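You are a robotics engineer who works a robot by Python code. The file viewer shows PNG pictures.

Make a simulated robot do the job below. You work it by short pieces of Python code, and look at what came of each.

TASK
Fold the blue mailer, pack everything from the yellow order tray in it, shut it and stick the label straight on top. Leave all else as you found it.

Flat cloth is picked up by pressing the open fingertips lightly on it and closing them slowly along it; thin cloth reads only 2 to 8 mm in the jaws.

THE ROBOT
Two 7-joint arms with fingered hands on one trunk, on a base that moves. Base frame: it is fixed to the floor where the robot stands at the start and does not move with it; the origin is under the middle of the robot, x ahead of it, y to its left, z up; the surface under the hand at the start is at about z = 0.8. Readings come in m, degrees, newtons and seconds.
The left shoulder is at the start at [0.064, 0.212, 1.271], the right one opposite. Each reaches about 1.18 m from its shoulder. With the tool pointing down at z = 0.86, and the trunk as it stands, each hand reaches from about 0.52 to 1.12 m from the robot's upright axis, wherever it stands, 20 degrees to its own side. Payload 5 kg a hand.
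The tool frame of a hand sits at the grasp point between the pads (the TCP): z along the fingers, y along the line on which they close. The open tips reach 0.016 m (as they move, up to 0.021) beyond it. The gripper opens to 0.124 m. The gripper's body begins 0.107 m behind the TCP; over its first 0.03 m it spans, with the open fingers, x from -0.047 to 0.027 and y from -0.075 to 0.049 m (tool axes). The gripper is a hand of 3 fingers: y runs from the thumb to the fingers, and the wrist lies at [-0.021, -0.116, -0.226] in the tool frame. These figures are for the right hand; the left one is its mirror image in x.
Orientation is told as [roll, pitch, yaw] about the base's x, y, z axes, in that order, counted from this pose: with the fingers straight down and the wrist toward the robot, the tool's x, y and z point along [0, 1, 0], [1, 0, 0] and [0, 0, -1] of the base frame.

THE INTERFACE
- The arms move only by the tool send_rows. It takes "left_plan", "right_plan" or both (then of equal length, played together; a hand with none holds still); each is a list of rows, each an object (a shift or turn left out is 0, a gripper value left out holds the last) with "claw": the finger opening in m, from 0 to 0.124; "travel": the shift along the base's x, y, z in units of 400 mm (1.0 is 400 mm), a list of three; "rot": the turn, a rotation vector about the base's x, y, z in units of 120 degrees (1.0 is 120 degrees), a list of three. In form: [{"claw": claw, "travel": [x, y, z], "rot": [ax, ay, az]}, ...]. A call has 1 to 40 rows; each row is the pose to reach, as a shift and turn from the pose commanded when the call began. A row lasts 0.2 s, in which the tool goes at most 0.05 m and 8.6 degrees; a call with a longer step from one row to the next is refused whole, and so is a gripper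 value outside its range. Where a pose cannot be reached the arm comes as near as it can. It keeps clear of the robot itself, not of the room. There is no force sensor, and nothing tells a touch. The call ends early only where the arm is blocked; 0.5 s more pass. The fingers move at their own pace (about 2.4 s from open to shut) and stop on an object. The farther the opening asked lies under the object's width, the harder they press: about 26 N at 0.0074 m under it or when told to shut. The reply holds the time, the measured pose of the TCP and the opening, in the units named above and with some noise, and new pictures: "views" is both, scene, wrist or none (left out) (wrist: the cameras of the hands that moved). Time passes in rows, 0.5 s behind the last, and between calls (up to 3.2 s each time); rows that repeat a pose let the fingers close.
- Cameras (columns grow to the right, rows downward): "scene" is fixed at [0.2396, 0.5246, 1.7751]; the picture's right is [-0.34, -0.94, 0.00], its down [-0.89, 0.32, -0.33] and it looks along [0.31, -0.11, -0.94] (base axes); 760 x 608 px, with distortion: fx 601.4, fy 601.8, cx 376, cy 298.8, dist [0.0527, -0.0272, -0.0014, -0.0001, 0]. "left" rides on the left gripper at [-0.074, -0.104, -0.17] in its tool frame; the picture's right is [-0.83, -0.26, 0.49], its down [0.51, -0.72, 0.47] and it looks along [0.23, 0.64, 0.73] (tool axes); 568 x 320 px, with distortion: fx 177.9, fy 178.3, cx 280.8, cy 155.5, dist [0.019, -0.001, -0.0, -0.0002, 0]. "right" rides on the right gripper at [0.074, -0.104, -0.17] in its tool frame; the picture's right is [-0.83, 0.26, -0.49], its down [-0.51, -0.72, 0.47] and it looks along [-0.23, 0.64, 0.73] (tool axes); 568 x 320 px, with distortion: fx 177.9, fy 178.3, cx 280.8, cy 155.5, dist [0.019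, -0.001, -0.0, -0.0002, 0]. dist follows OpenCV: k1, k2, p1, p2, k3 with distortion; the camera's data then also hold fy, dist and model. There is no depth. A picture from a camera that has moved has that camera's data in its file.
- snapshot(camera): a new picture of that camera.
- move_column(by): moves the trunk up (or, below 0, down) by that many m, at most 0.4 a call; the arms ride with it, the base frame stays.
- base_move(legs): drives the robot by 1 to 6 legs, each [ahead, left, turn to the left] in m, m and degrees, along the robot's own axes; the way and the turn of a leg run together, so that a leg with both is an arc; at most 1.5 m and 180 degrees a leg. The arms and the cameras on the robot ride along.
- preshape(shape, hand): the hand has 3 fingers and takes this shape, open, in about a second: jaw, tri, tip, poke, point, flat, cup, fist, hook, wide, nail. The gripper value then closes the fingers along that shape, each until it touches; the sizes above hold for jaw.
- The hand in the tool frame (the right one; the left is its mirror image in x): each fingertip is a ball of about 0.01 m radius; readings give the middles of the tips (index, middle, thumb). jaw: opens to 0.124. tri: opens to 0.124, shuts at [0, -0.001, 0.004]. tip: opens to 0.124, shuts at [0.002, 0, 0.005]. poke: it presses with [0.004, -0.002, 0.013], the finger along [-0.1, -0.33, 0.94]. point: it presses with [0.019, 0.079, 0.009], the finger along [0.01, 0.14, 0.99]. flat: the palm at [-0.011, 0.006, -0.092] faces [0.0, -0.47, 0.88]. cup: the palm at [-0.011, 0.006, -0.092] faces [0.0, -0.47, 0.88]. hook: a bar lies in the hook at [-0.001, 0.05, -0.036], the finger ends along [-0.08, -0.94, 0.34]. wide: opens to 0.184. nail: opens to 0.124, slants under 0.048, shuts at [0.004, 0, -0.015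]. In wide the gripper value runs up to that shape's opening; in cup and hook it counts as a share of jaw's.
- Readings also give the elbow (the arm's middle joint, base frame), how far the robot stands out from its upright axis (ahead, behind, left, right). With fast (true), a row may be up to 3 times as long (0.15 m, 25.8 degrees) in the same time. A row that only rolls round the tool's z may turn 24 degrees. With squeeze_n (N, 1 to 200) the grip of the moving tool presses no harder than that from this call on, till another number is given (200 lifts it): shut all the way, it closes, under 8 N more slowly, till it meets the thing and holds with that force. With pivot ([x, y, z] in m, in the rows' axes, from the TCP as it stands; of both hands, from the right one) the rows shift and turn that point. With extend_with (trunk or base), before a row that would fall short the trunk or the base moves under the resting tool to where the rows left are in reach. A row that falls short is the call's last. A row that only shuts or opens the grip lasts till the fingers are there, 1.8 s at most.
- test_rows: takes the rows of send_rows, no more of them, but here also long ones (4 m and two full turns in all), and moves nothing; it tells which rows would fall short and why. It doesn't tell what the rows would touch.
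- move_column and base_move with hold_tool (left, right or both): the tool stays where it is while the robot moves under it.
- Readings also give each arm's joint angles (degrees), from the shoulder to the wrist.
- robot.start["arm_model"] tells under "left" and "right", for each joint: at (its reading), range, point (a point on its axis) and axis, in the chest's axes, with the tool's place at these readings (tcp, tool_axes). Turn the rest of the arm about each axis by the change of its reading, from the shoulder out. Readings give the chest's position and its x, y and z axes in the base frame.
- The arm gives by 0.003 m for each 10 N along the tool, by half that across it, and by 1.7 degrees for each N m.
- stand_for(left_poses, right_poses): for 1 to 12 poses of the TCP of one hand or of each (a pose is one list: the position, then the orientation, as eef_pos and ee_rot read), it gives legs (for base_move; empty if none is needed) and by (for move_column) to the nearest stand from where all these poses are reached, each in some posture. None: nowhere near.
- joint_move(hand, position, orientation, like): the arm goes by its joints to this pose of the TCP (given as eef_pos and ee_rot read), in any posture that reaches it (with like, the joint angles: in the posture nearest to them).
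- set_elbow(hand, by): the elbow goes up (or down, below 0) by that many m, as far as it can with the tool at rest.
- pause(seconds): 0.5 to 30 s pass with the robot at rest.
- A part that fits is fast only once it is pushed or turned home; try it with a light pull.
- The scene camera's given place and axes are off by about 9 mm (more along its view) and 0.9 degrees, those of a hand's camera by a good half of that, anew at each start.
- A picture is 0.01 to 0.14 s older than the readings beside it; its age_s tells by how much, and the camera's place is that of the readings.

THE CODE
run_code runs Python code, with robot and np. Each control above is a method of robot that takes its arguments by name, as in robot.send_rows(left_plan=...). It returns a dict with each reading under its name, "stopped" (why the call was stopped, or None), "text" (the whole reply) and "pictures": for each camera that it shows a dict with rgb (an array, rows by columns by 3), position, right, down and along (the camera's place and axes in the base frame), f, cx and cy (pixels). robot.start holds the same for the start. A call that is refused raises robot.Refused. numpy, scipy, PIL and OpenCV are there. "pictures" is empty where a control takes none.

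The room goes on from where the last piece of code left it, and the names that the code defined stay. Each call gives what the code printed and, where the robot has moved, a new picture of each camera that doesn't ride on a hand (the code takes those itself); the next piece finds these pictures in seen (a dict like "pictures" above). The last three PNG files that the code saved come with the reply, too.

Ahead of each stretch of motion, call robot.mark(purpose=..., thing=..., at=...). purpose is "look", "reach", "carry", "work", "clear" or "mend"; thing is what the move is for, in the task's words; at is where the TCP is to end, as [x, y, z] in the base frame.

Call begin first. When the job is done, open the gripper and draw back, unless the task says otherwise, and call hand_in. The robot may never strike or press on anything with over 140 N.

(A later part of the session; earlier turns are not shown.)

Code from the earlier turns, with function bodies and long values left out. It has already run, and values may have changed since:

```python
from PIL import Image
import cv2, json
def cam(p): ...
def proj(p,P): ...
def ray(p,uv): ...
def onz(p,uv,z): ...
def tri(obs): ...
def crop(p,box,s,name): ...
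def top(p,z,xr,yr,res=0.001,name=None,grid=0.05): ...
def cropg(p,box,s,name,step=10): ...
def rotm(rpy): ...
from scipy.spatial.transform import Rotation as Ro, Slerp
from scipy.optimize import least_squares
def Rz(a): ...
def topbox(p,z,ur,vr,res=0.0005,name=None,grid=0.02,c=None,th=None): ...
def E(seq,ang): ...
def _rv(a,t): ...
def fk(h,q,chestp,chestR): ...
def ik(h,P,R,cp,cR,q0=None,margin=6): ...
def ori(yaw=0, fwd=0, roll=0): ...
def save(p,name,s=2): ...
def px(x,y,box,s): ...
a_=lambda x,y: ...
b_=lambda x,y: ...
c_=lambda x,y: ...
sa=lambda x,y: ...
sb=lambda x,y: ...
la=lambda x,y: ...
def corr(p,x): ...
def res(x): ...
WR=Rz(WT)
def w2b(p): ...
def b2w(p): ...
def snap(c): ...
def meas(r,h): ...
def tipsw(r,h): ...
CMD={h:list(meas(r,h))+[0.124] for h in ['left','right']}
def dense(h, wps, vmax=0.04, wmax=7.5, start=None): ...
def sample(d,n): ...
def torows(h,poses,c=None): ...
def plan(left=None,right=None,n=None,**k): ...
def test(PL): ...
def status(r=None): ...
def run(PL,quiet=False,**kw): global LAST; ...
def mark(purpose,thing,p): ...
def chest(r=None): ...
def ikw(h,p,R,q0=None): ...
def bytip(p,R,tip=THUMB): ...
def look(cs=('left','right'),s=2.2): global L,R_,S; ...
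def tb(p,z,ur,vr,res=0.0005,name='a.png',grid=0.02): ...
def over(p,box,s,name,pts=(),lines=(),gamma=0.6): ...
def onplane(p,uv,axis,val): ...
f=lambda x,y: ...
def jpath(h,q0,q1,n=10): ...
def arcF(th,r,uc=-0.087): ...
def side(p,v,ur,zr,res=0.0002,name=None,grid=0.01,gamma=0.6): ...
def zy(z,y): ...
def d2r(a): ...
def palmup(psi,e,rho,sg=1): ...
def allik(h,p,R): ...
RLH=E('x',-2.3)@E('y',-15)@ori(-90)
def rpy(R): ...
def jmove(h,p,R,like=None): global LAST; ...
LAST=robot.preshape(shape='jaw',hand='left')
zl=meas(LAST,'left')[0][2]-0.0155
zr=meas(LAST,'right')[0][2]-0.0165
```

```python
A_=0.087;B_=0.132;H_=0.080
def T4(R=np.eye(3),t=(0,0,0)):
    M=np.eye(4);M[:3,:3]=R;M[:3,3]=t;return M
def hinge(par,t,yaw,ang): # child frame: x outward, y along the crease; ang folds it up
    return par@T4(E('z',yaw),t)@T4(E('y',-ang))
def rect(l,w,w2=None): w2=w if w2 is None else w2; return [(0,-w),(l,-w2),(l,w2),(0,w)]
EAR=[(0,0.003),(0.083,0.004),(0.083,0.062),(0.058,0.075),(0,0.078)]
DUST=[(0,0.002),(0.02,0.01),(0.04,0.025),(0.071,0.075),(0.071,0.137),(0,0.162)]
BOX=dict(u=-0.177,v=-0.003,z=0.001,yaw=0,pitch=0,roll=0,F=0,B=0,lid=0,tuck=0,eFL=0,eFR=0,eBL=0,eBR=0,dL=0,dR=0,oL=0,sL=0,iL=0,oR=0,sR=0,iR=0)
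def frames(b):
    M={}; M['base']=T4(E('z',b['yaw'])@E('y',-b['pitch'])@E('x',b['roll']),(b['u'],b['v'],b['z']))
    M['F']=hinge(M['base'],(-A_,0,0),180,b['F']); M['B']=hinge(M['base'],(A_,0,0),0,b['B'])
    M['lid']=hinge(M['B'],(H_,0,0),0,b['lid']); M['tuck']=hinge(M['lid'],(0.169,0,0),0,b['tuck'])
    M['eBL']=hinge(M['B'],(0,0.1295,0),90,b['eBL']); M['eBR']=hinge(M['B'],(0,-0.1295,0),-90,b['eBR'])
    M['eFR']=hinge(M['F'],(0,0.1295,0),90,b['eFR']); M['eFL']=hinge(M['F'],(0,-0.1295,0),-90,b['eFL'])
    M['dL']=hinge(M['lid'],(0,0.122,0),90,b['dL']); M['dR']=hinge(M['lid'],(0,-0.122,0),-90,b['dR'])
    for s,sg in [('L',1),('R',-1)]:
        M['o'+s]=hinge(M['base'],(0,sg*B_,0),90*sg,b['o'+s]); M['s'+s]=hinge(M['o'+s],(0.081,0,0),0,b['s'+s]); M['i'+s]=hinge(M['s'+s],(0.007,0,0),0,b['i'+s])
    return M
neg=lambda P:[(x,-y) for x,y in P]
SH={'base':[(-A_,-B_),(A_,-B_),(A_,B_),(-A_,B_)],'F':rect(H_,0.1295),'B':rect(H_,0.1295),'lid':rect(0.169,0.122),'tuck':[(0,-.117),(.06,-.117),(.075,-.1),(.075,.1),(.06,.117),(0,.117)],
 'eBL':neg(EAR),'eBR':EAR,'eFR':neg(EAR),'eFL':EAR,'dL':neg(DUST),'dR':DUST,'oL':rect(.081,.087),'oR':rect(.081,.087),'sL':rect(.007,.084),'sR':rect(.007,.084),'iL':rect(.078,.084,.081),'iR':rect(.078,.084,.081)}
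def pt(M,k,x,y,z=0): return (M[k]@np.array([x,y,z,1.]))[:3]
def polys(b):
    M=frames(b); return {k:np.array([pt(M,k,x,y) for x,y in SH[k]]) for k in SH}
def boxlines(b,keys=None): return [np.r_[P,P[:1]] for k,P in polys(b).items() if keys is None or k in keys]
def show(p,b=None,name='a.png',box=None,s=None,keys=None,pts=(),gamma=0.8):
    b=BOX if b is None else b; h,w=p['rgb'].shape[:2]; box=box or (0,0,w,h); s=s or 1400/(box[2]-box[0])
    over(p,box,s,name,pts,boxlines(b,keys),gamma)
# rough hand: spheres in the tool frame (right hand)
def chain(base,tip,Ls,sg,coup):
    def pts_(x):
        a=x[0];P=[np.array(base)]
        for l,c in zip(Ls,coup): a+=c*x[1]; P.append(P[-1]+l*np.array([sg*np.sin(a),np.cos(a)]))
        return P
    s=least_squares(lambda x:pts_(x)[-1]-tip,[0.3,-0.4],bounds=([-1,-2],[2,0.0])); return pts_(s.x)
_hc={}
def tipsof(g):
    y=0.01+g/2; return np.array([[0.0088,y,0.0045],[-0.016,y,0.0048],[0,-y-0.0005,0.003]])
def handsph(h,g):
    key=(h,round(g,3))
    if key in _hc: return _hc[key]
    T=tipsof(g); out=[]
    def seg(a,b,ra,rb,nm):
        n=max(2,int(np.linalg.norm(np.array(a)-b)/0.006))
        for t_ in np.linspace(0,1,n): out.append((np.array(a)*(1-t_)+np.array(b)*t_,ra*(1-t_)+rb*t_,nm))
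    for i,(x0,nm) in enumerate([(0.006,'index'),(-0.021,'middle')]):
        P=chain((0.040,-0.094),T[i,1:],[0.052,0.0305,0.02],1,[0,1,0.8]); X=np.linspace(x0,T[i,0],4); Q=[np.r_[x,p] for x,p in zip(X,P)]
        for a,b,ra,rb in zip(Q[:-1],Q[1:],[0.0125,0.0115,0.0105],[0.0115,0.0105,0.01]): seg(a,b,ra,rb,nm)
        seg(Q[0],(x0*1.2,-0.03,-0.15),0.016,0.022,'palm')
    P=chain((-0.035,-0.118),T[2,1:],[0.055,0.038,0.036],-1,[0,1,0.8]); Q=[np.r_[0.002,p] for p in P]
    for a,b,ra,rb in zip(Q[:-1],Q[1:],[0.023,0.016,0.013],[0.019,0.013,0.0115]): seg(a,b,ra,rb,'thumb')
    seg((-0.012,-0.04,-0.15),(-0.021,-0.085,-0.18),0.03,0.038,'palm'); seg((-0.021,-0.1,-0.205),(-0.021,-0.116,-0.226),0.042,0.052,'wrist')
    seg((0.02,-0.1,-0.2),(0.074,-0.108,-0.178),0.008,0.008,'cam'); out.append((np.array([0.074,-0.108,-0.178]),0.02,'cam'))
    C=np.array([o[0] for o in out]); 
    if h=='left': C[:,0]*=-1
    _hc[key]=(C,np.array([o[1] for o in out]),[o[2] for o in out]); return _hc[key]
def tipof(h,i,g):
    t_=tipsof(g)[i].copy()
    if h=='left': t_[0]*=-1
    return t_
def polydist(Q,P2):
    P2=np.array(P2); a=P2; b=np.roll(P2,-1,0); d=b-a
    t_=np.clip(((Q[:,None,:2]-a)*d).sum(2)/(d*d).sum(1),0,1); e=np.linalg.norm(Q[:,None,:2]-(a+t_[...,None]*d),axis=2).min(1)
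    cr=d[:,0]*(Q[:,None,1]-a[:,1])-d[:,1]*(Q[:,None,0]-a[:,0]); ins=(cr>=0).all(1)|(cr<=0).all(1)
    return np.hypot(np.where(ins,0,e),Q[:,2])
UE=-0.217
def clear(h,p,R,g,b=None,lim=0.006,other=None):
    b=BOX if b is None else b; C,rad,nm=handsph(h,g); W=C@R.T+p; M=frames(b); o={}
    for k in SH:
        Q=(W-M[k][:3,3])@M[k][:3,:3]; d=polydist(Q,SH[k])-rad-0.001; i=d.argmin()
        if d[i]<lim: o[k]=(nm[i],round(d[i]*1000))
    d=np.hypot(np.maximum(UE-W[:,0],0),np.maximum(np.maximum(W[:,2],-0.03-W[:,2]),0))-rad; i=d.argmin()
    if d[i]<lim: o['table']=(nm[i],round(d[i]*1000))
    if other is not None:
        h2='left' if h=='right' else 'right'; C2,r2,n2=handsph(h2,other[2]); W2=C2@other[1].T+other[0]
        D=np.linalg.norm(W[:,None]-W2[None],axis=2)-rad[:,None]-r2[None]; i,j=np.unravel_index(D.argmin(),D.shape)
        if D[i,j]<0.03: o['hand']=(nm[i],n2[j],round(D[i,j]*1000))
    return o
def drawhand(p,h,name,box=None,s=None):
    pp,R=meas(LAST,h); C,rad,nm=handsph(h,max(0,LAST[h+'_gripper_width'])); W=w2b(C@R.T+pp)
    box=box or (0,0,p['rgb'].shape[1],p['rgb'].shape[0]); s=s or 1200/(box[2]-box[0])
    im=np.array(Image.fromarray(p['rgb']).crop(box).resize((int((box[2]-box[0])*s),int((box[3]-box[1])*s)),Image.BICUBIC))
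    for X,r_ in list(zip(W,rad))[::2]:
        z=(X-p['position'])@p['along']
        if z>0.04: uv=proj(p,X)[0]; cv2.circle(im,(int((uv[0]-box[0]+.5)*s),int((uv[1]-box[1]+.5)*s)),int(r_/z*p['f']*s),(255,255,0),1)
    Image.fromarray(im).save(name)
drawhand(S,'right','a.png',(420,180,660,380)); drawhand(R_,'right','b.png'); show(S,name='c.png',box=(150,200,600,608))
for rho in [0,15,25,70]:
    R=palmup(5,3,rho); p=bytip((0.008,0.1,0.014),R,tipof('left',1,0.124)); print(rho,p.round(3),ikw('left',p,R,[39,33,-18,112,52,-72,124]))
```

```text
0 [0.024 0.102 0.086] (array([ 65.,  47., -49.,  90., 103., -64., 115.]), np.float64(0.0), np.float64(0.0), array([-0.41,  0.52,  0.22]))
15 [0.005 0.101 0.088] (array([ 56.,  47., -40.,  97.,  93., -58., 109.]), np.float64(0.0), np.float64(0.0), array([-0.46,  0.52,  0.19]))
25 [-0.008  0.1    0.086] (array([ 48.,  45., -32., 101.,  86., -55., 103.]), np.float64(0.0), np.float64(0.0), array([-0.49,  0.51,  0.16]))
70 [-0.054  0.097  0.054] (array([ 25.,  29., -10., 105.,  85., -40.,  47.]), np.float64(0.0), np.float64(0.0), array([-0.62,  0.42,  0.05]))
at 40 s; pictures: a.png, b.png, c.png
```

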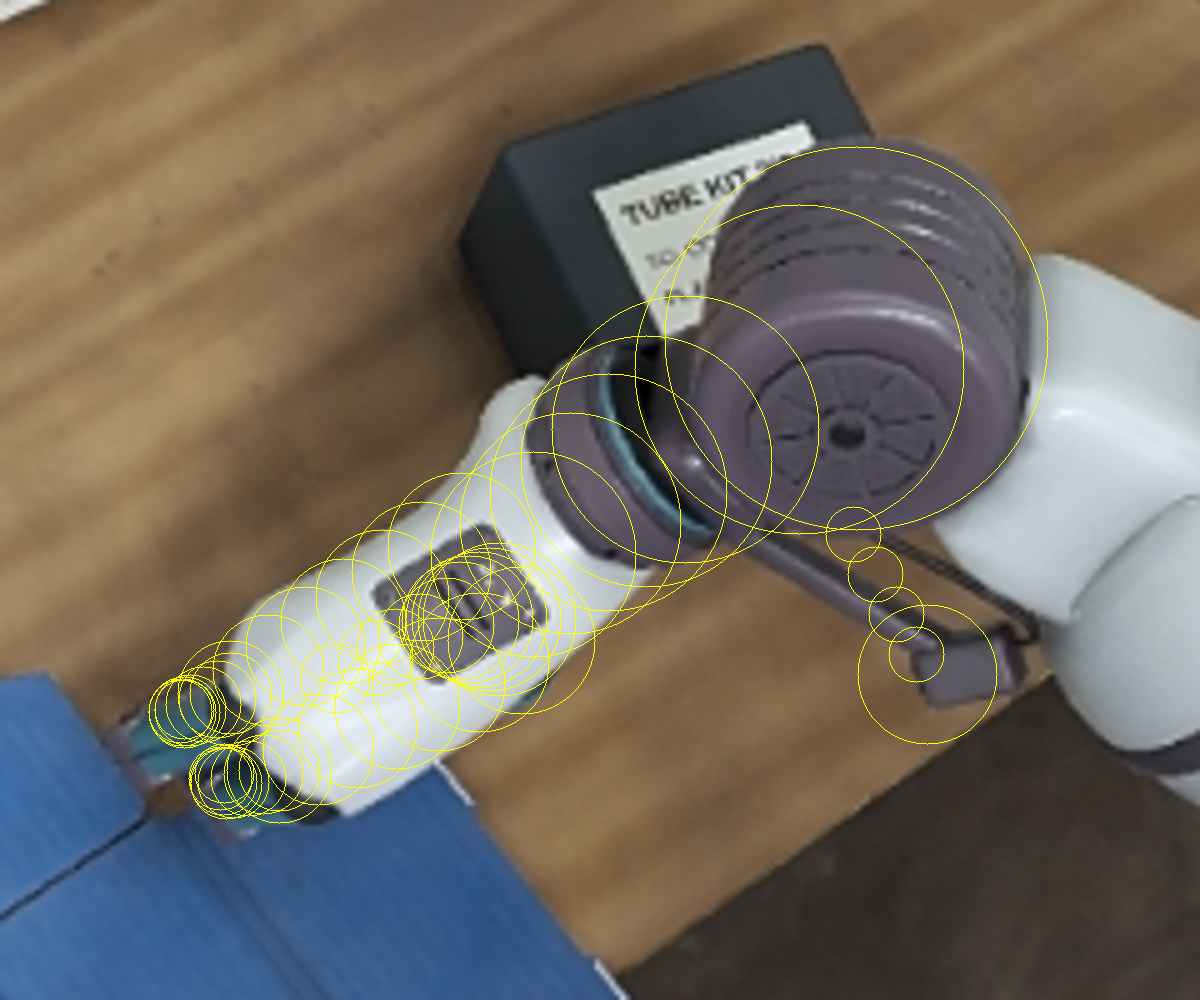

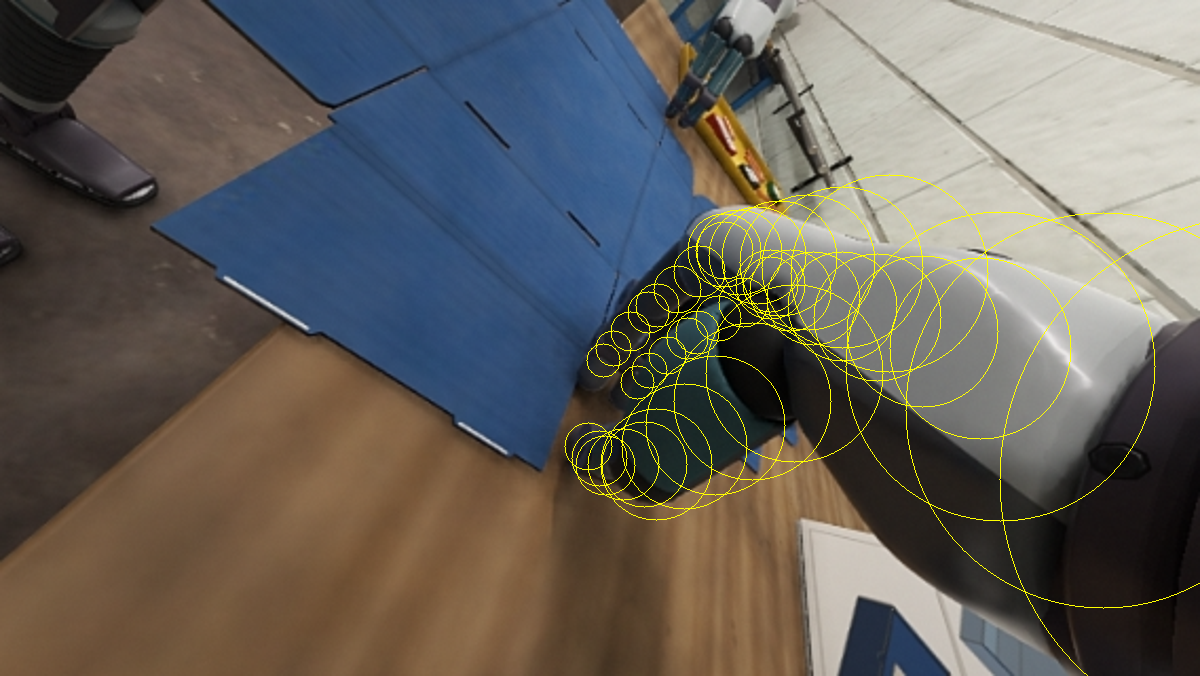

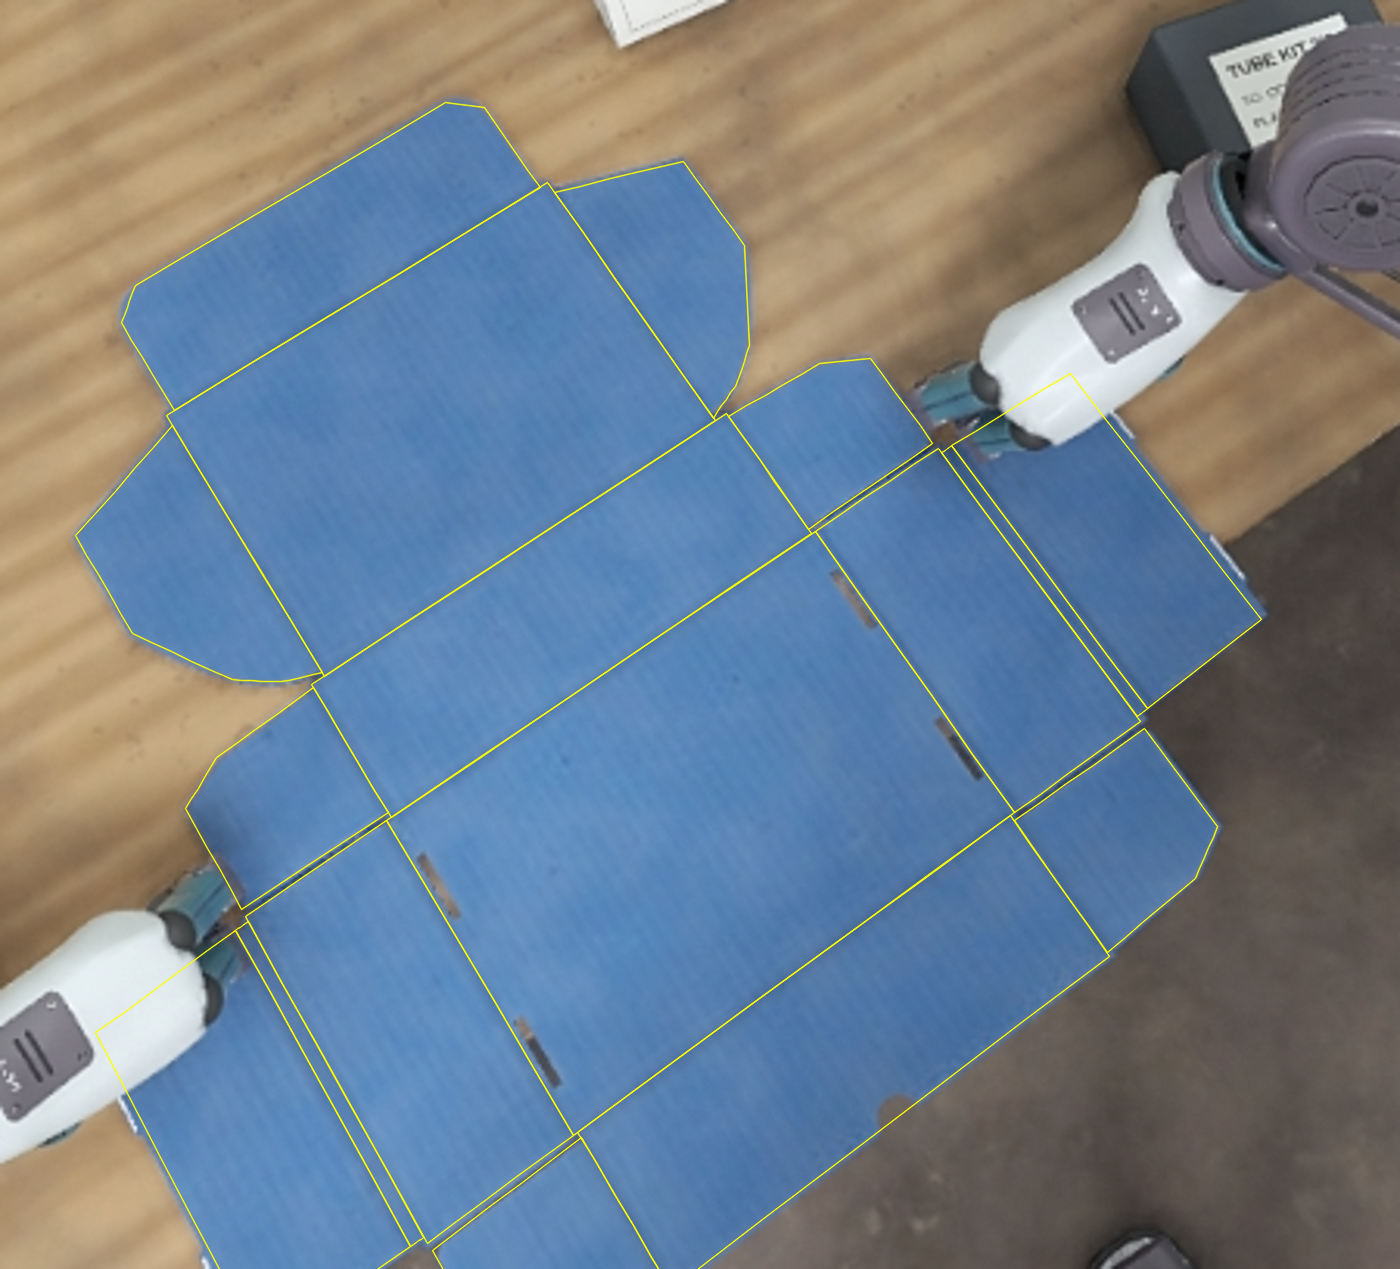

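```python
_hc.clear()
def handsph(h,g):
    key=(h,round(g,3))
    if key in _hc: return _hc[key]
    T=tipsof(g); out=[]
    def seg(a,b,ra,rb,nm):
        n=max(2,int(np.linalg.norm(np.array(a)-b)/0.005))
        for t_ in np.linspace(0,1,n): out.append((np.array(a)*(1-t_)+np.array(b)*t_,ra*(1-t_)+rb*t_,nm))
    for i,(x0,nm,base,Ls) in enumerate([(0.008,'index',(0.040,-0.088),[0.047,0.0305,0.02]),(-0.019,'middle',(0.044,-0.083),[0.050,0.032,0.021])]):
        P=chain(base,T[i,1:],Ls,1,[0,1,0.8]); X=np.linspace(x0,T[i,0],4); Q=[np.r_[x,p] for x,p in zip(X,P)]
        for a,b,ra,rb in zip(Q[:-1],Q[1:],[0.0125,0.0115,0.0105],[0.0115,0.0105,0.01]): seg(a,b,ra,rb,nm)
        seg(Q[0]+[0,-0.006,-0.005],(x0*1.1,-0.035,-0.15),0.016,0.02,'palm')
    P=chain((-0.035,-0.118),T[2,1:],[0.055,0.038,0.036],-1,[0,1,0.8]); Q=[np.r_[0.002,p] for p in P]
    for a,b,ra,rb in zip(Q[:-1],Q[1:],[0.022,0.016,0.013],[0.018,0.013,0.0115]): seg(a,b,ra,rb,'thumb')
    seg((-0.015,-0.045,-0.15),(-0.021,-0.085,-0.18),0.03,0.036,'palm'); seg((-0.021,-0.1,-0.205),(-0.021,-0.116,-0.226),0.042,0.054,'wrist')
    seg((0.01,-0.085,-0.19),(0.074,-0.108,-0.178),0.008,0.008,'cam'); out.append((np.array([0.074,-0.11,-0.178]),0.018,'cam'))
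    C=np.array([o[0] for o in out])
    if h=='left': C[:,0]*=-1
    _hc[key]=(C,np.array([o[1] for o in out]),[o[2] for o in out]); return _hc[key]
def chk(PL,bs=None,lim=0.004,every=1):
    n=len(next(iter(PL.values())))
    for i in list(range(0,n-1,every))+[n-1]:
        b=BOX if bs is None else (bs(i/(n-1)) if callable(bs) else bs); o={}
        for h in PL:
            h2='left' if h=='right' else 'right'
            c=clear(h,*PL[h][i],b,lim,PL[h2][i] if h2 in PL else CMD[h2])
            if c: o[h]=c
        if o: print(i,o)
RS=E('x',2.5)@E('y',-20)@ori(85)
MID=tipof('left',1,0.124)
RP=palmup(5,12,10)
pS=np.array([-0.244,-0.06,0.026])
print((pS+tipsof(0.06)@RS.T).round(4))
PL=plan(left=[((-0.078,0.258,0.045),None,None,0.015),((-0.03,0.25,0.10),zy((0,-0.64,-0.77),(1,0,0)),0.124),(bytip((0.008,0.22,0.03),RP,MID),RP),(bytip((0.008,0.205,0.0145),RP,MID),RP,None,0.01)],
        right=[((-0.08,-0.262,0.04),None,None,0.015),((-0.23,-0.08,0.05),RS,0.06),(pS,None,None,0.012)])
print(len(PL['left'])); chk(PL,every=2); t=test(PL)
```

```text
[[-0.2474 -0.0192  0.0217]
 [-0.2241 -0.0217  0.0298]
 [-0.2463 -0.1001  0.0202]]
30
0 {'right': {'iR': ('index', 4)}}
29 {'left': {'table': ('middle', -1)}}
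left hand would fall short: row 28, 29, 30 (row 28: joint 7 at its end (1 is at the shoulder); short by 0.002 m and 71.0 degrees; another posture of the arm reaches the last pose; with extend_with the robot looks for a place from which the rows are in reach)
left fingertips at the last pose, as now bent (base frame): [[0.459, 0.745, 0.869], [0.437, 0.738, 0.866], [0.446, 0.734, 0.907]]
right fingertips at the last pose, as now bent (base frame): [[0.25, 0.453, 0.82], [0.273, 0.457, 0.828], [0.265, 0.414, 0.821]]
at 40 s; pictures: scene
```

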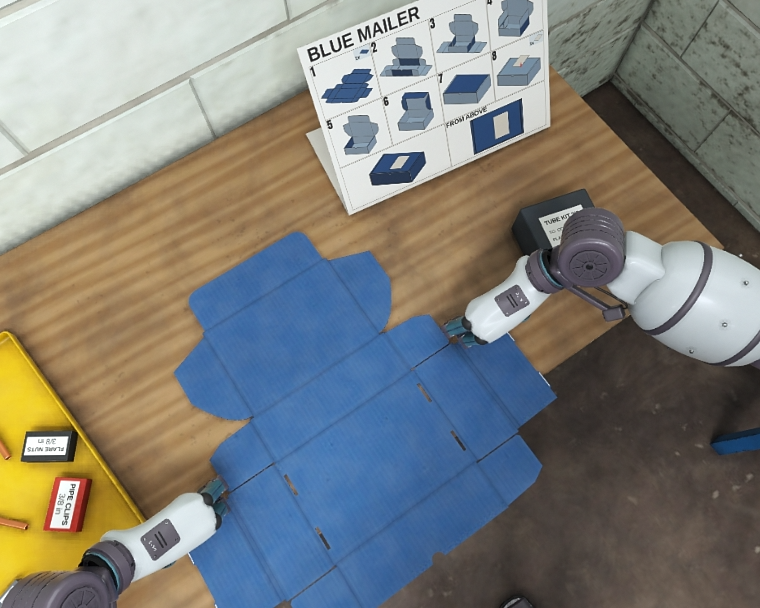

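```python
print([np.round(np.array(r_['rot'])*120).tolist() for r_ in torows('left',PL['left'])][22:])
def ikpath(h,poses,every=3):
    q=LAST[h+'_joint angles']
    for i,(p,R,g) in enumerate(poses):
        o=ikw(h,p,R,q); q=o[0]
        if i%every==0 or i==len(poses)-1: print(i,o[0],o[1],o[2],o[3])
ikpath('left',PL['left'])
def torows(h,poses,c=None):
    p0,R0_,g0=CMD[h] if c is None else c; rows=[]; prev=np.zeros(3)
    for p,R,g in poses:
        rv=Ro.from_matrix(R@R0_.T).as_rotvec(); a=np.linalg.norm(rv)
        if a>1e-6:
            alt=rv*(1-2*np.pi/a)
            if np.linalg.norm(alt-prev)<np.linalg.norm(rv-prev): rv=alt
        prev=rv
        d={'travel':(WR@(p-p0)/0.4).tolist(),'rot':(WR@rv/np.radians(120)).tolist()}
        if abs(g-g0)>1e-6 or any('claw' in q for q in rows): d['claw']=float(np.clip(g,0,0.124))
        rows.append(d)
    return rows
t=test(PL)
```

```text
[[-59.0, 75.0, 117.0], [-60.0, 81.0, 122.0], [-61.0, 88.0, 126.0], [-61.0, 94.0, 131.0], [-61.0, 101.0, 135.0], [58.0, -101.0, -131.0], [58.0, -101.0, -131.0], [58.0, -101.0, -131.0]]
0 [ 55.  61. -42. 105.  94. -59. -71.] 0.0 0.0 [-0.51  0.59  0.27]
3 [ 53.  60. -36. 104.  95. -59. -58.] 0.0 0.0 [-0.51  0.59  0.26]
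6 [ 47.  57. -28. 104.  93. -57. -38.] 0.0 0.0 [-0.52  0.58  0.23]
9 [ 44.  56. -23. 104.  88. -54. -16.] 0.0 0.0 [-0.53  0.58  0.22]
12 [ 42.  57. -23. 106.  83. -48.  10.] 0.0 0.0 [-0.54  0.58  0.22]
15 [ 46.  62. -30. 108.  76. -42.  40.] 0.0 0.0 [-0.54  0.6   0.26]
18 [ 54.  62. -39. 105.  80. -48.  61.] 0.0 0.0 [-0.51  0.6   0.28]
21 [ 60.  61. -44. 101.  86. -54.  78.] 0.0 0.0 [-0.49  0.59  0.28]
24 [ 64.  59. -47.  97.  93. -60.  93.] 0.0 0.0 [-0.47  0.58  0.28]
27 [ 66.  57. -49.  94. 100. -63. 108.] 0.0 0.0 [-0.45  0.57  0.28]
29 [ 65.  56. -49.  93.  98. -62. 108.] 0.0 0.0 [-0.45  0.57  0.27]
every row is in reach
left fingertips at the last pose, as now bent (base frame): [[0.459, 0.745, 0.869], [0.437, 0.738, 0.866], [0.446, 0.734, 0.907]]
right fingertips at the last pose, as now bent (base frame): [[0.25, 0.453, 0.82], [0.273, 0.457, 0.828], [0.265, 0.414, 0.821]]
at 40 s; pictures: scene
```

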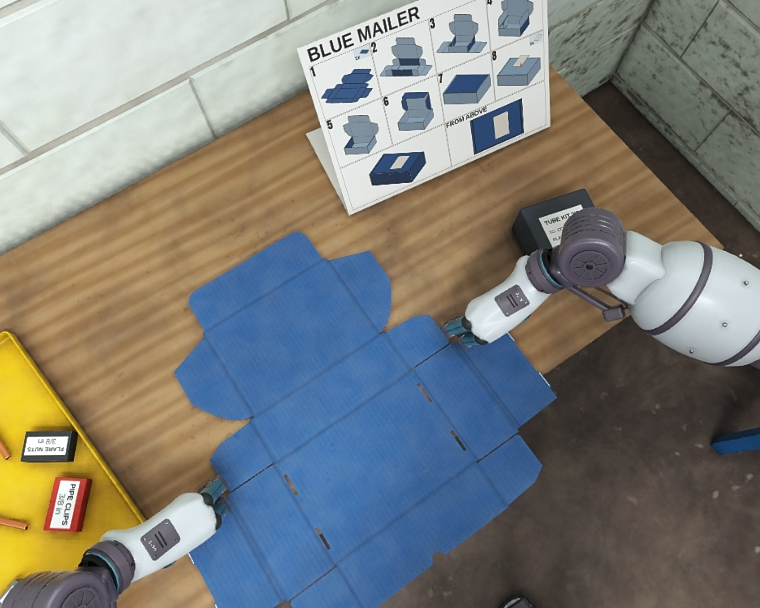

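```python
RS=E('x',1.8)@E('y',-20)@ori(85); RP=palmup(5,15,10); pS=np.array([-0.249,-0.06,0.026])
PL=plan(left=[((-0.078,0.258,0.045),None,None,0.015),((-0.03,0.25,0.10),zy((0,-0.64,-0.77),(1,0,0)),0.124),(bytip((0.008,0.22,0.03),RP,MID),RP),(bytip((0.008,0.205,0.017),RP,MID),RP,None,0.01)],
        right=[((-0.08,-0.262,0.04),None,None,0.015),((-0.235,-0.08,0.05),RS,0.06),(pS,None,None,0.012)],wmax=8.2)
chk(PL,every=3)
mark('reach','blue mailer lid',PL['left'][-1][0]); r=run(PL)
if not r['stopped']:
    mark('work','blue mailer',(-0.248,-0.06,0.010))
    run(plan(right=[((-0.249,-0.06,0.019),None,None,0.005),((-0.248,-0.06,0.010),None,None,0.0025)]))
look()
```

```text
27 {'left': {'table': ('middle', 3)}}
["left joints allow a turn about the tool's z of: [240.0, -100.0]", "right joints allow a turn about the tool's z of: [80.0, -240.0]"]
t 45.7 stopped None
left pos [0.0118 0.1903 0.0889] err mm [-0.2 -0.5 -0.5] rot err [-0.1 -0.1 -0.2] w 0.1176 q [65.8, 55.4, -48.8, 94.8, 94.6, -64.2, 111.5] elbow [-0.45  0.57  0.27]
   tips [[0.0313, 0.2058, 0.0226], [0.0082, 0.2047, 0.0166], [0.0009, 0.1698, 0.157]]
right pos [-0.2471 -0.0584  0.0256] err mm [ 1.9  1.6 -0.4] rot err [-0.2  0.4 -0.2] w 0.0591 q [35.6, 40.1, -38.1, 135.1, 45.1, -67.1, -33.3] elbow [-0.56 -0.53  0.1 ]
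   tips [[-0.2505, -0.0175, 0.0206], [-0.227, -0.0199, 0.0291], [-0.249, -0.0987, 0.0195]]
["right joints allow a turn about the tool's z of: [70.0, -240.0]"]
t 47.3 stopped None
left pos [0.0114 0.1905 0.0891] err mm [-0.7 -0.3 -0.3] rot err [-0.  -0.1 -0.2] w 0.1176 q [65.8, 55.4, -48.8, 94.8, 94.6, -64.2, 111.5] elbow [-0.45  0.57  0.27]
   tips [[0.0308, 0.2061, 0.0229], [0.0078, 0.205, 0.0168], [0.0004, 0.1699, 0.1571]]
right pos [-0.2477 -0.0592  0.0122] err mm [0.3 0.8 2.2] rot err [-0.1  0.3 -0.1] w 0.06 q [34.8, 40.2, -38.7, 134.0, 44.4, -65.7, -34.2] elbow [-0.56 -0.53  0.1 ]
   tips [[-0.2512, -0.0183, 0.0073], [-0.2276, -0.0207, 0.0158], [-0.2495, -0.0995, 0.006]]
at 47 s; pictures: scene, v_left.png, v_right.png
```

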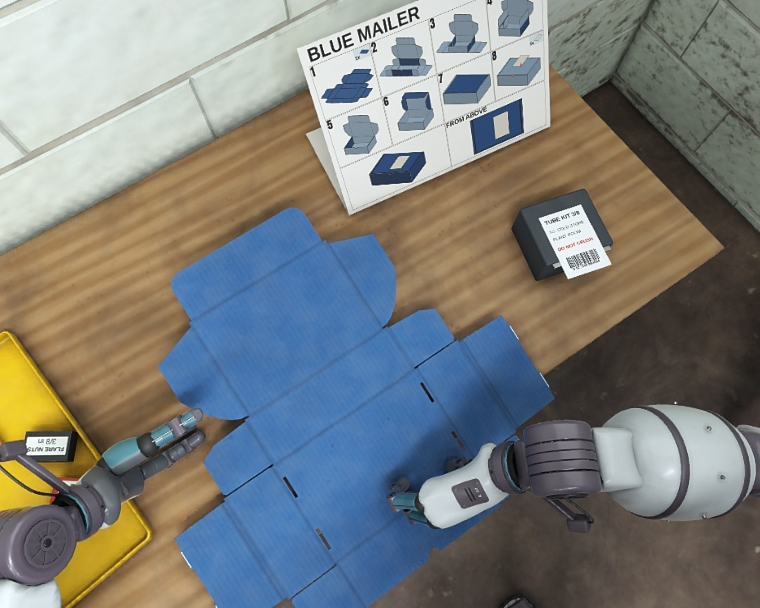

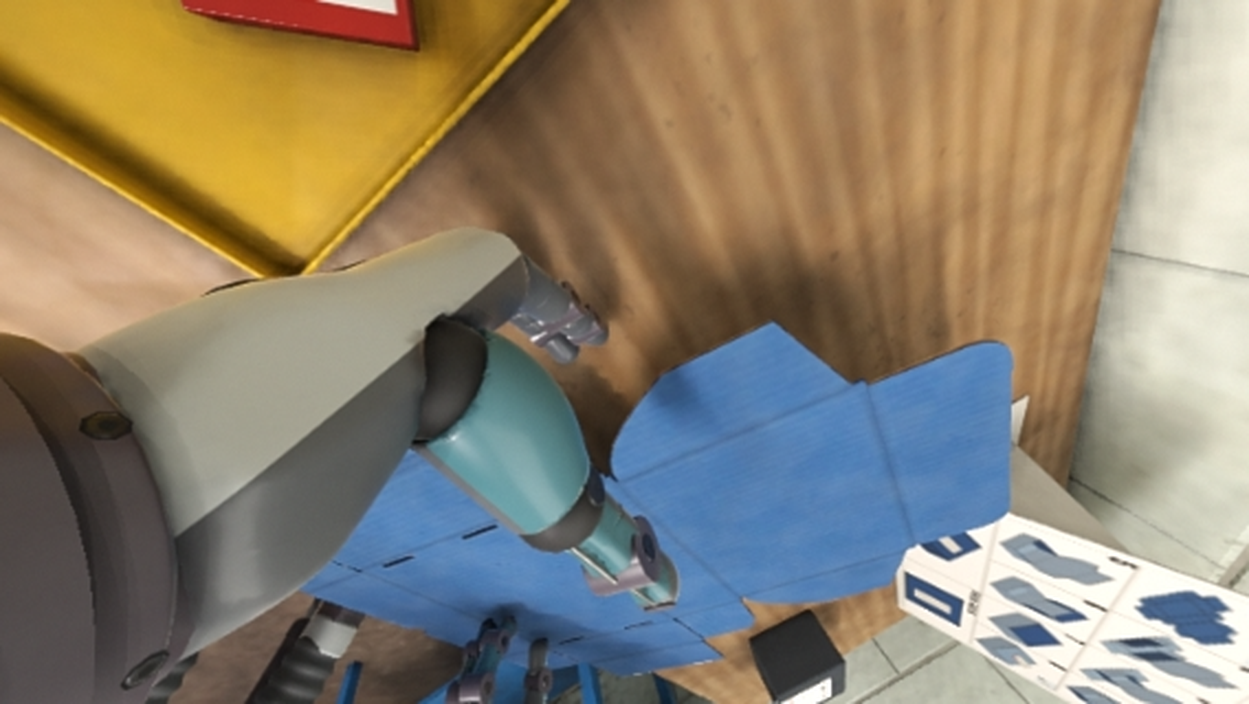

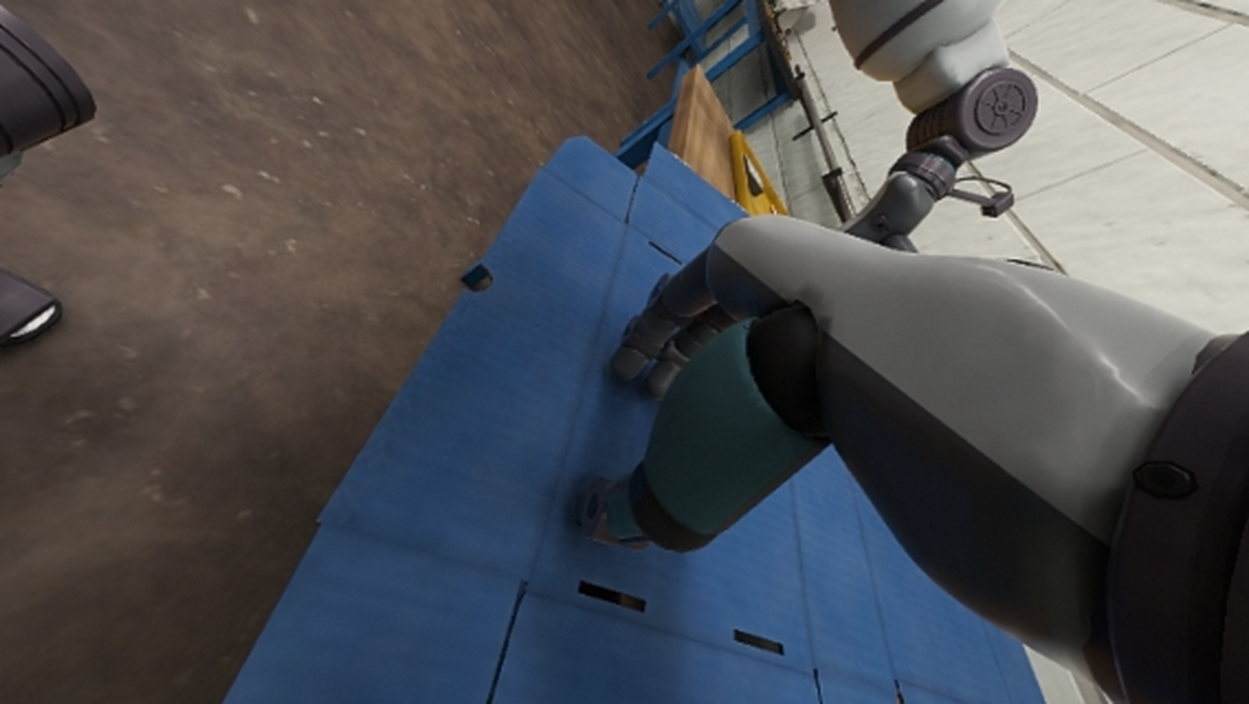

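```python
def fit(obs,keys,b=None,prior={}):
    b=dict(BOX if b is None else b); sc=np.array([0.001 if k in 'uvz' else 1. for k in keys]); x0=np.array([b[k] for k in keys])/sc
    def f(x):
        bb=dict(b); bb.update(zip(keys,x*sc)); M=frames(bb)
        return np.concatenate([proj(p,w2b(pt(M,*q)))[0]-uv for p,q,uv in obs]+[(x-x0)*0.01])
    s=least_squares(f,x0); b.update(zip(keys,[float(v) for v in s.x*sc]))
    print({k:round(b[k],4 if k in 'uvz' else 1) for k in keys},'res',np.round(np.linalg.norm(s.fun[:2*len(obs)].reshape(-1,2),axis=1),1)); return b
l2=lambda x,y:px(x,y,(0,0),2.2)
b=dict(BOX,pitch=12,z=0.01)
b=fit([(S,('iR',0.078,0.081),(502,315.5)),(S,('iR',0.078,-0.081),(555,398)),(S,('iL',0.078,-0.081),(175.5,538)),(S,('eBL',0.083,-0.062),(204,462)),(S,('eBR',0.083,0.062),(437,309)),
  (S,('dL',0.071,-0.137),(160,365)),(S,('dR',0.071,0.137),(375,234)),(S,('B',0.08,0.125),(248,417)),(S,('lid',0.169,-0.122),(322,241)),(L,('dL',0.071,-0.137),l2(772,321)),(L,('lid',0.169,0.122),l2(864,381))],['u','v','z','yaw','pitch','B','lid'],b)
show(S,b,'a.png',(130,180,600,608)); show(L,b,'b.png')
M=frames(b); print(pt(M,'lid',0,0.122),pt(M,'lid',0.169,0.122),pt(M,'dL',0.071,-0.075)); bT=b
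```

```text
{'u': -0.1814, 'v': -0.0045, 'z': 0.0195, 'yaw': 0.2, 'pitch': 17.2, 'B': -5.8, 'lid': 2.4} res [0.9 0.5 0.8 1.  1.5 1.3 1.5 0.6 3.9 0.6 1.2]
[-0.02023044  0.11798538  0.0611704 ] [0.14382381 0.1184344  0.10175367] [0.05238037 0.18918438 0.07918073]
at 47 s; pictures: a.png, b.png
```

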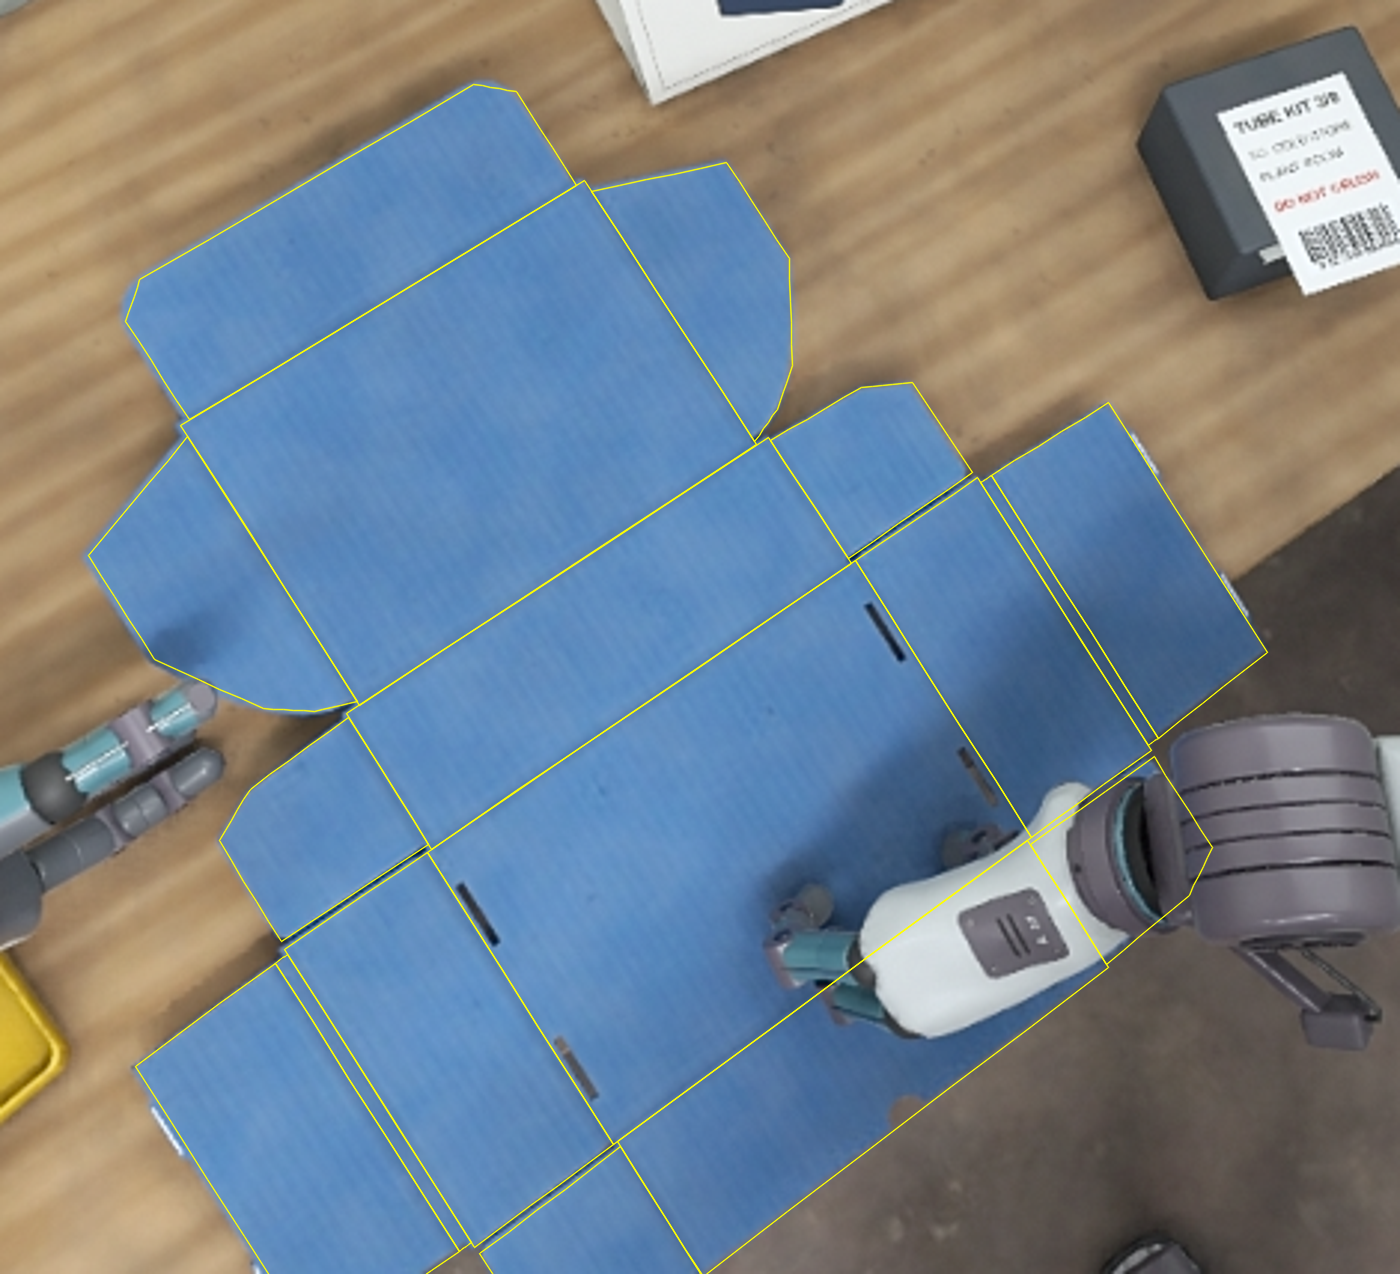

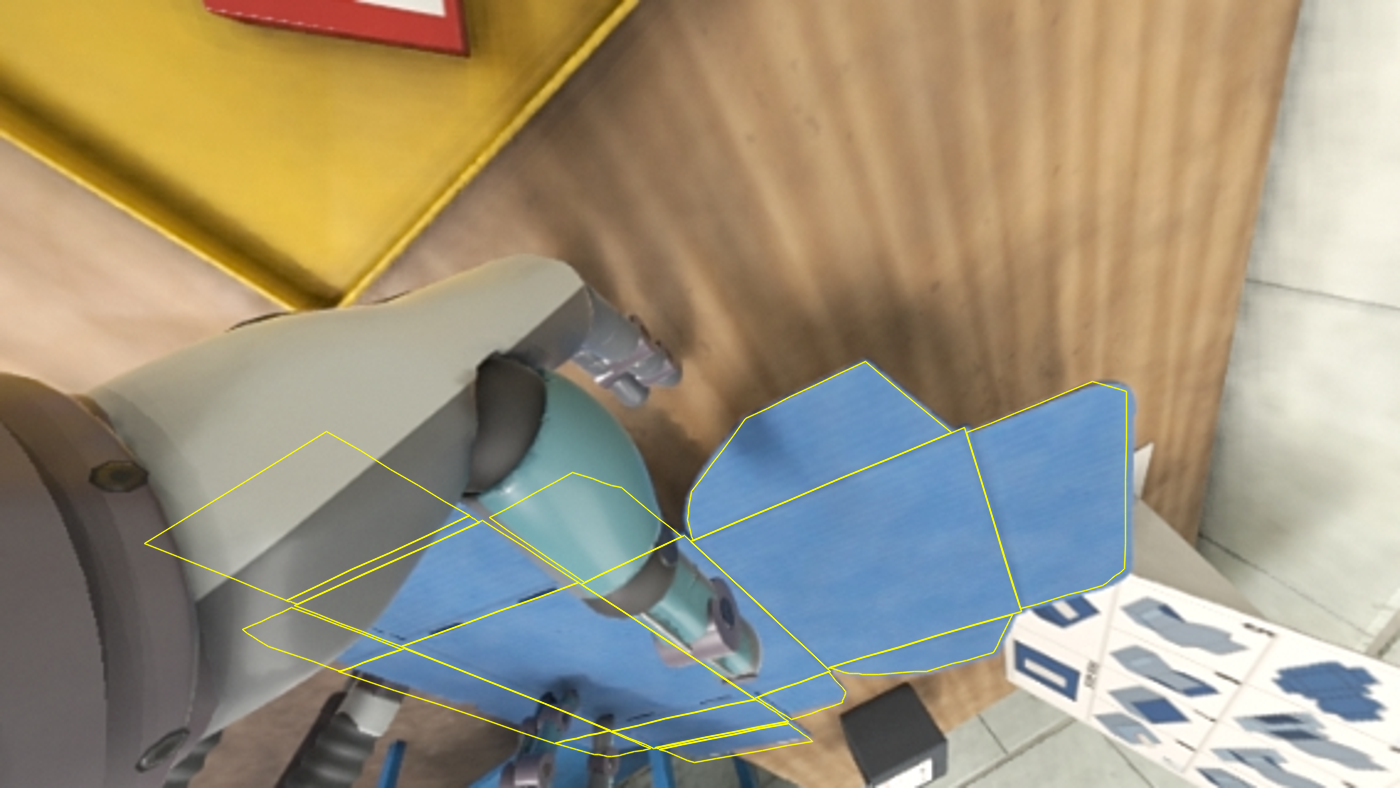

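```python
def level(R,h,g,i=0,j=2):
    d=R@(tipof(h,i,g)-tipof(h,j,g)); a=np.arctan(d[2]/d[1]); return E('x',-np.degrees(a))@R
def hold(h,u,v,g,lean,zt,yaw=88):
    R=level(E('y',-lean)@ori(yaw if h=='right' else -yaw),h,g)
    return bytip((u,v,zt),R,(tipof(h,0,g)+tipof(h,2,g))/2),R
pH,RHo=hold('right',-0.152,-0.035,0.124,35,0.009); print(pH,(pH+tipsof(0.124)@RHo.T).round(4),ikw('right',pH,RHo))
PL1=plan(left=[(bytip((0.003,0.095,0.019),RP,MID),RP,None,0.025)]); chk(PL1,bT)
PL2=plan(right=[((-0.245,-0.06,0.032),None,None,0.006),(pH+[-0.01,0,0.033],RHo,0.124,0.03),(pH,None,None,0.007)]); t=test(PL2)
def backpose(th,rho,r=0.093,vv=0.095,e=15):
    R=palmup(5,e,rho); n=np.array([np.sin(d2r(th)),0,-np.cos(d2r(th))]); d=np.array([np.cos(d2r(th)),0,np.sin(d2r(th))])
    c=np.array([BOX['u']+A_,vv,0.001])
    # whichever of the two tips touches first
    Tt=np.array([tipof('left',0,0.124),MID])@R.T; off=(Tt@n); k=off.argmin()
    return c+d*r+n*0.0115-Tt[1]+n*(off[1]-off[k]),R
for th in [20,40,60,80,100,120,130]:
    p,R=backpose(th,min(10+0.6*(th-20),70)); print(th,p.round(3),clear('left',p,R,0.124,dict(BOX,B=th),0.004,(pH,RHo,0.124)),clear('right',pH,RHo,0.124,dict(BOX,B=th),0.004),ikw('left',p,R)[0])
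```

```text
[-0.15054169 -0.03503449  0.01459975] [[-0.1531  0.0374  0.009 ]
 [-0.1326  0.0362  0.0229]
 [-0.1509 -0.1074  0.009 ]] (array([ 52.,  44., -57., 127.,  34., -50., -30.]), np.float64(0.0), np.float64(0.0), array([-0.47, -0.55,  0.16]))
0 {'left': {'table': ('middle', 3)}}
1 {'left': {'table': ('middle', 4)}}
3 {'left': {'dL': ('index', -1)}}
4 {'left': {'eBL': ('middle', 1), 'dL': ('index', -12)}}
every row is in reach
right fingertips at the last pose, as now bent (base frame): [[0.332, 0.519, 0.807], [0.352, 0.523, 0.821], [0.355, 0.441, 0.81]]
20 [0.005 0.081 0.094] {'B': ('middle', 3), 'lid': ('index', -11), 'eBL': ('middle', 1), 'dL': ('index', -11)} {'base': ('thumb', -6), 'table': ('thumb', -4)} [ 71.  50. -56. 100.  87. -61. 125.]
40 [-0.023  0.08   0.123] {'lid': ('index', -9), 'dL': ('middle', -11)} {'base': ('thumb', -6), 'table': ('thumb', -4)} [ 60.  50. -43. 109.  77. -61. 121.]
60 [-0.061  0.08   0.143] {'lid': ('index', -5), 'dL': ('index', -12)} {'base': ('thumb', -6), 'table': ('thumb', -4)} [ 47.  48. -29. 118.  67. -61. 114.]
80 [-0.104  0.08   0.15 ] {'lid': ('index', -1), 'dL': ('index', -12)} {'base': ('thumb', -6), 'table': ('thumb', -4)} [ 34.  45. -19. 125.  61. -59. 104.]
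100 [-0.148  0.082  0.144] {'lid': ('middle', 0), 'dL': ('index', -13)} {'base': ('thumb', -6), 'table': ('thumb', -4)} [ 22.  42. -11. 130.  58. -52.  90.]
120 [-0.189  0.084  0.125] {'lid': ('middle', 0), 'dL': ('palm', -17)} {'base': ('thumb', -6), 'dR': ('wrist', 4), 'table': ('thumb', -4)} [ 12.  41.  -8. 132.  59. -41.  74.]
130 [-0.204  0.084  0.117] {'lid': ('middle', 0), 'dL': ('palm', -16)} {'base': ('thumb', -6), 'B': ('middle', 1), 'lid': ('palm', -32), 'tuck': ('wrist', -23), 'dR': ('palm', -32), 'table': ('thumb', -4)} [  9.  41.  -7. 133.  59. -40.  73.]
at 49 s; pictures: scene
```

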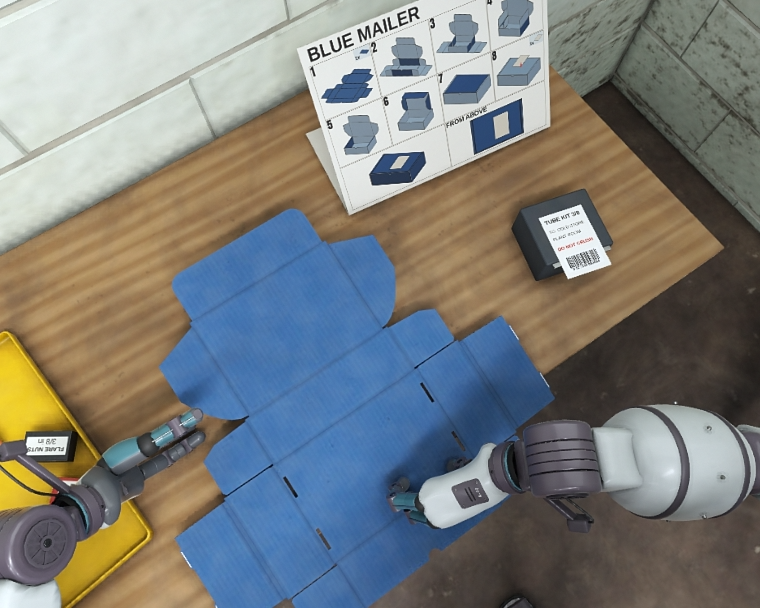

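```python
def backpose(th,psi,e,rho,r=0.08,vv=0.103):
    R=palmup(psi,e,rho); n=np.array([np.sin(d2r(th)),0,-np.cos(d2r(th))]); d=np.array([np.cos(d2r(th)),0,np.sin(d2r(th))])
    c=np.array([BOX['u']+A_,vv,0.001])
    return bytip(c+d*r+n*0.011,R,MID),R
SCH={20:(0,13,0),30:(-2,3,5),40:(-5,-3,12),50:(-6,-5,20),60:(-7,-4,28),70:(-7,-2,36),80:(-6,0,44),90:(-5,3,52),100:(-4,6,60),110:(-3,8,66),120:(-2,10,72),130:(0,12,78)}
for th,a in SCH.items():
    p,R=backpose(th,*a); o=ikw('left',p,R); print(th,p.round(3),clear('left',p,R,0.124,dict(BOX,B=th),0.003,(pH,RHo,0.124)),o[0],o[3])
```

```text
20 [0.005 0.091 0.089] {'B': ('middle', 0), 'lid': ('index', -3), 'eBL': ('middle', -7), 'dL': ('index', -12)} [ 77.  50. -63.  93. 100. -65. 120.] [-0.38  0.53  0.28]
30 [-0.006  0.104  0.105] {'B': ('middle', 0), 'lid': ('middle', 0), 'eBL': ('middle', -4), 'dL': ('index', -12)} [ 65.  49. -49.  93. 105. -66. 108.] [-0.42  0.53  0.23]
40 [-0.02   0.112  0.117] {'B': ('middle', 0), 'lid': ('middle', 0), 'eBL': ('middle', -1), 'dL': ('index', -4)} [ 57.  47. -38.  94. 106. -67.  98.] [-0.45  0.52  0.2 ]
50 [-0.039  0.115  0.128] {'B': ('middle', 0), 'lid': ('middle', 0), 'eBL': ('middle', -1), 'dL': ('index', 1)} [ 50.  46. -30.  98. 104. -66.  92.] [-0.48  0.52  0.17]
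60 [-0.059  0.115  0.135] {'B': ('middle', 0), 'lid': ('middle', 0), 'eBL': ('middle', 0), 'dL': ('index', 2)} [ 45.  46. -25. 102. 102. -63.  87.] [-0.51  0.52  0.16]
70 [-0.08   0.114  0.14 ] {'B': ('middle', 0), 'lid': ('middle', 0), 'eBL': ('middle', 0), 'dL': ('index', 2)} [ 39.  46. -20. 108.  98. -59.  83.] [-0.54  0.53  0.15]
80 [-0.103  0.112  0.141] {'B': ('middle', 0), 'lid': ('middle', 0), 'eBL': ('middle', 0), 'dL': ('index', 1)} [ 33.  46. -16. 113.  94. -55.  79.] [-0.57  0.52  0.14]
90 [-0.125  0.109  0.138] {'B': ('middle', 0), 'lid': ('middle', 0), 'eBL': ('middle', 1), 'dL': ('index', 1)} [ 27.  45. -13. 117.  89. -51.  74.] [-0.61  0.52  0.13]
100 [-0.147  0.106  0.132] {'B': ('middle', 0), 'lid': ('middle', 0), 'eBL': ('middle', 3), 'dL': ('index', 1)} [ 22.  45. -10. 121.  86. -47.  67.] [-0.64  0.52  0.12]
110 [-0.166  0.105  0.124] {'B': ('middle', 0), 'lid': ('middle', 0), 'dL': ('palm', 1)} [ 17.  43.  -8. 123.  84. -44.  61.] [-0.67  0.51  0.12]
120 [-0.184  0.103  0.114] {'B': ('middle', 0), 'lid': ('middle', 0), 'dL': ('palm', 0)} [ 13.  42.  -6. 124.  83. -41.  53.] [-0.7   0.5   0.11]
130 [-0.2    0.101  0.1  ] {'B': ('middle', 0), 'lid': ('middle', 0), 'dL': ('palm', 0)} [  8.  40.  -5. 126.  82. -37.  45.] [-0.72  0.49  0.11]
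at 49 s; pictures: none, as the robot has not moved
```

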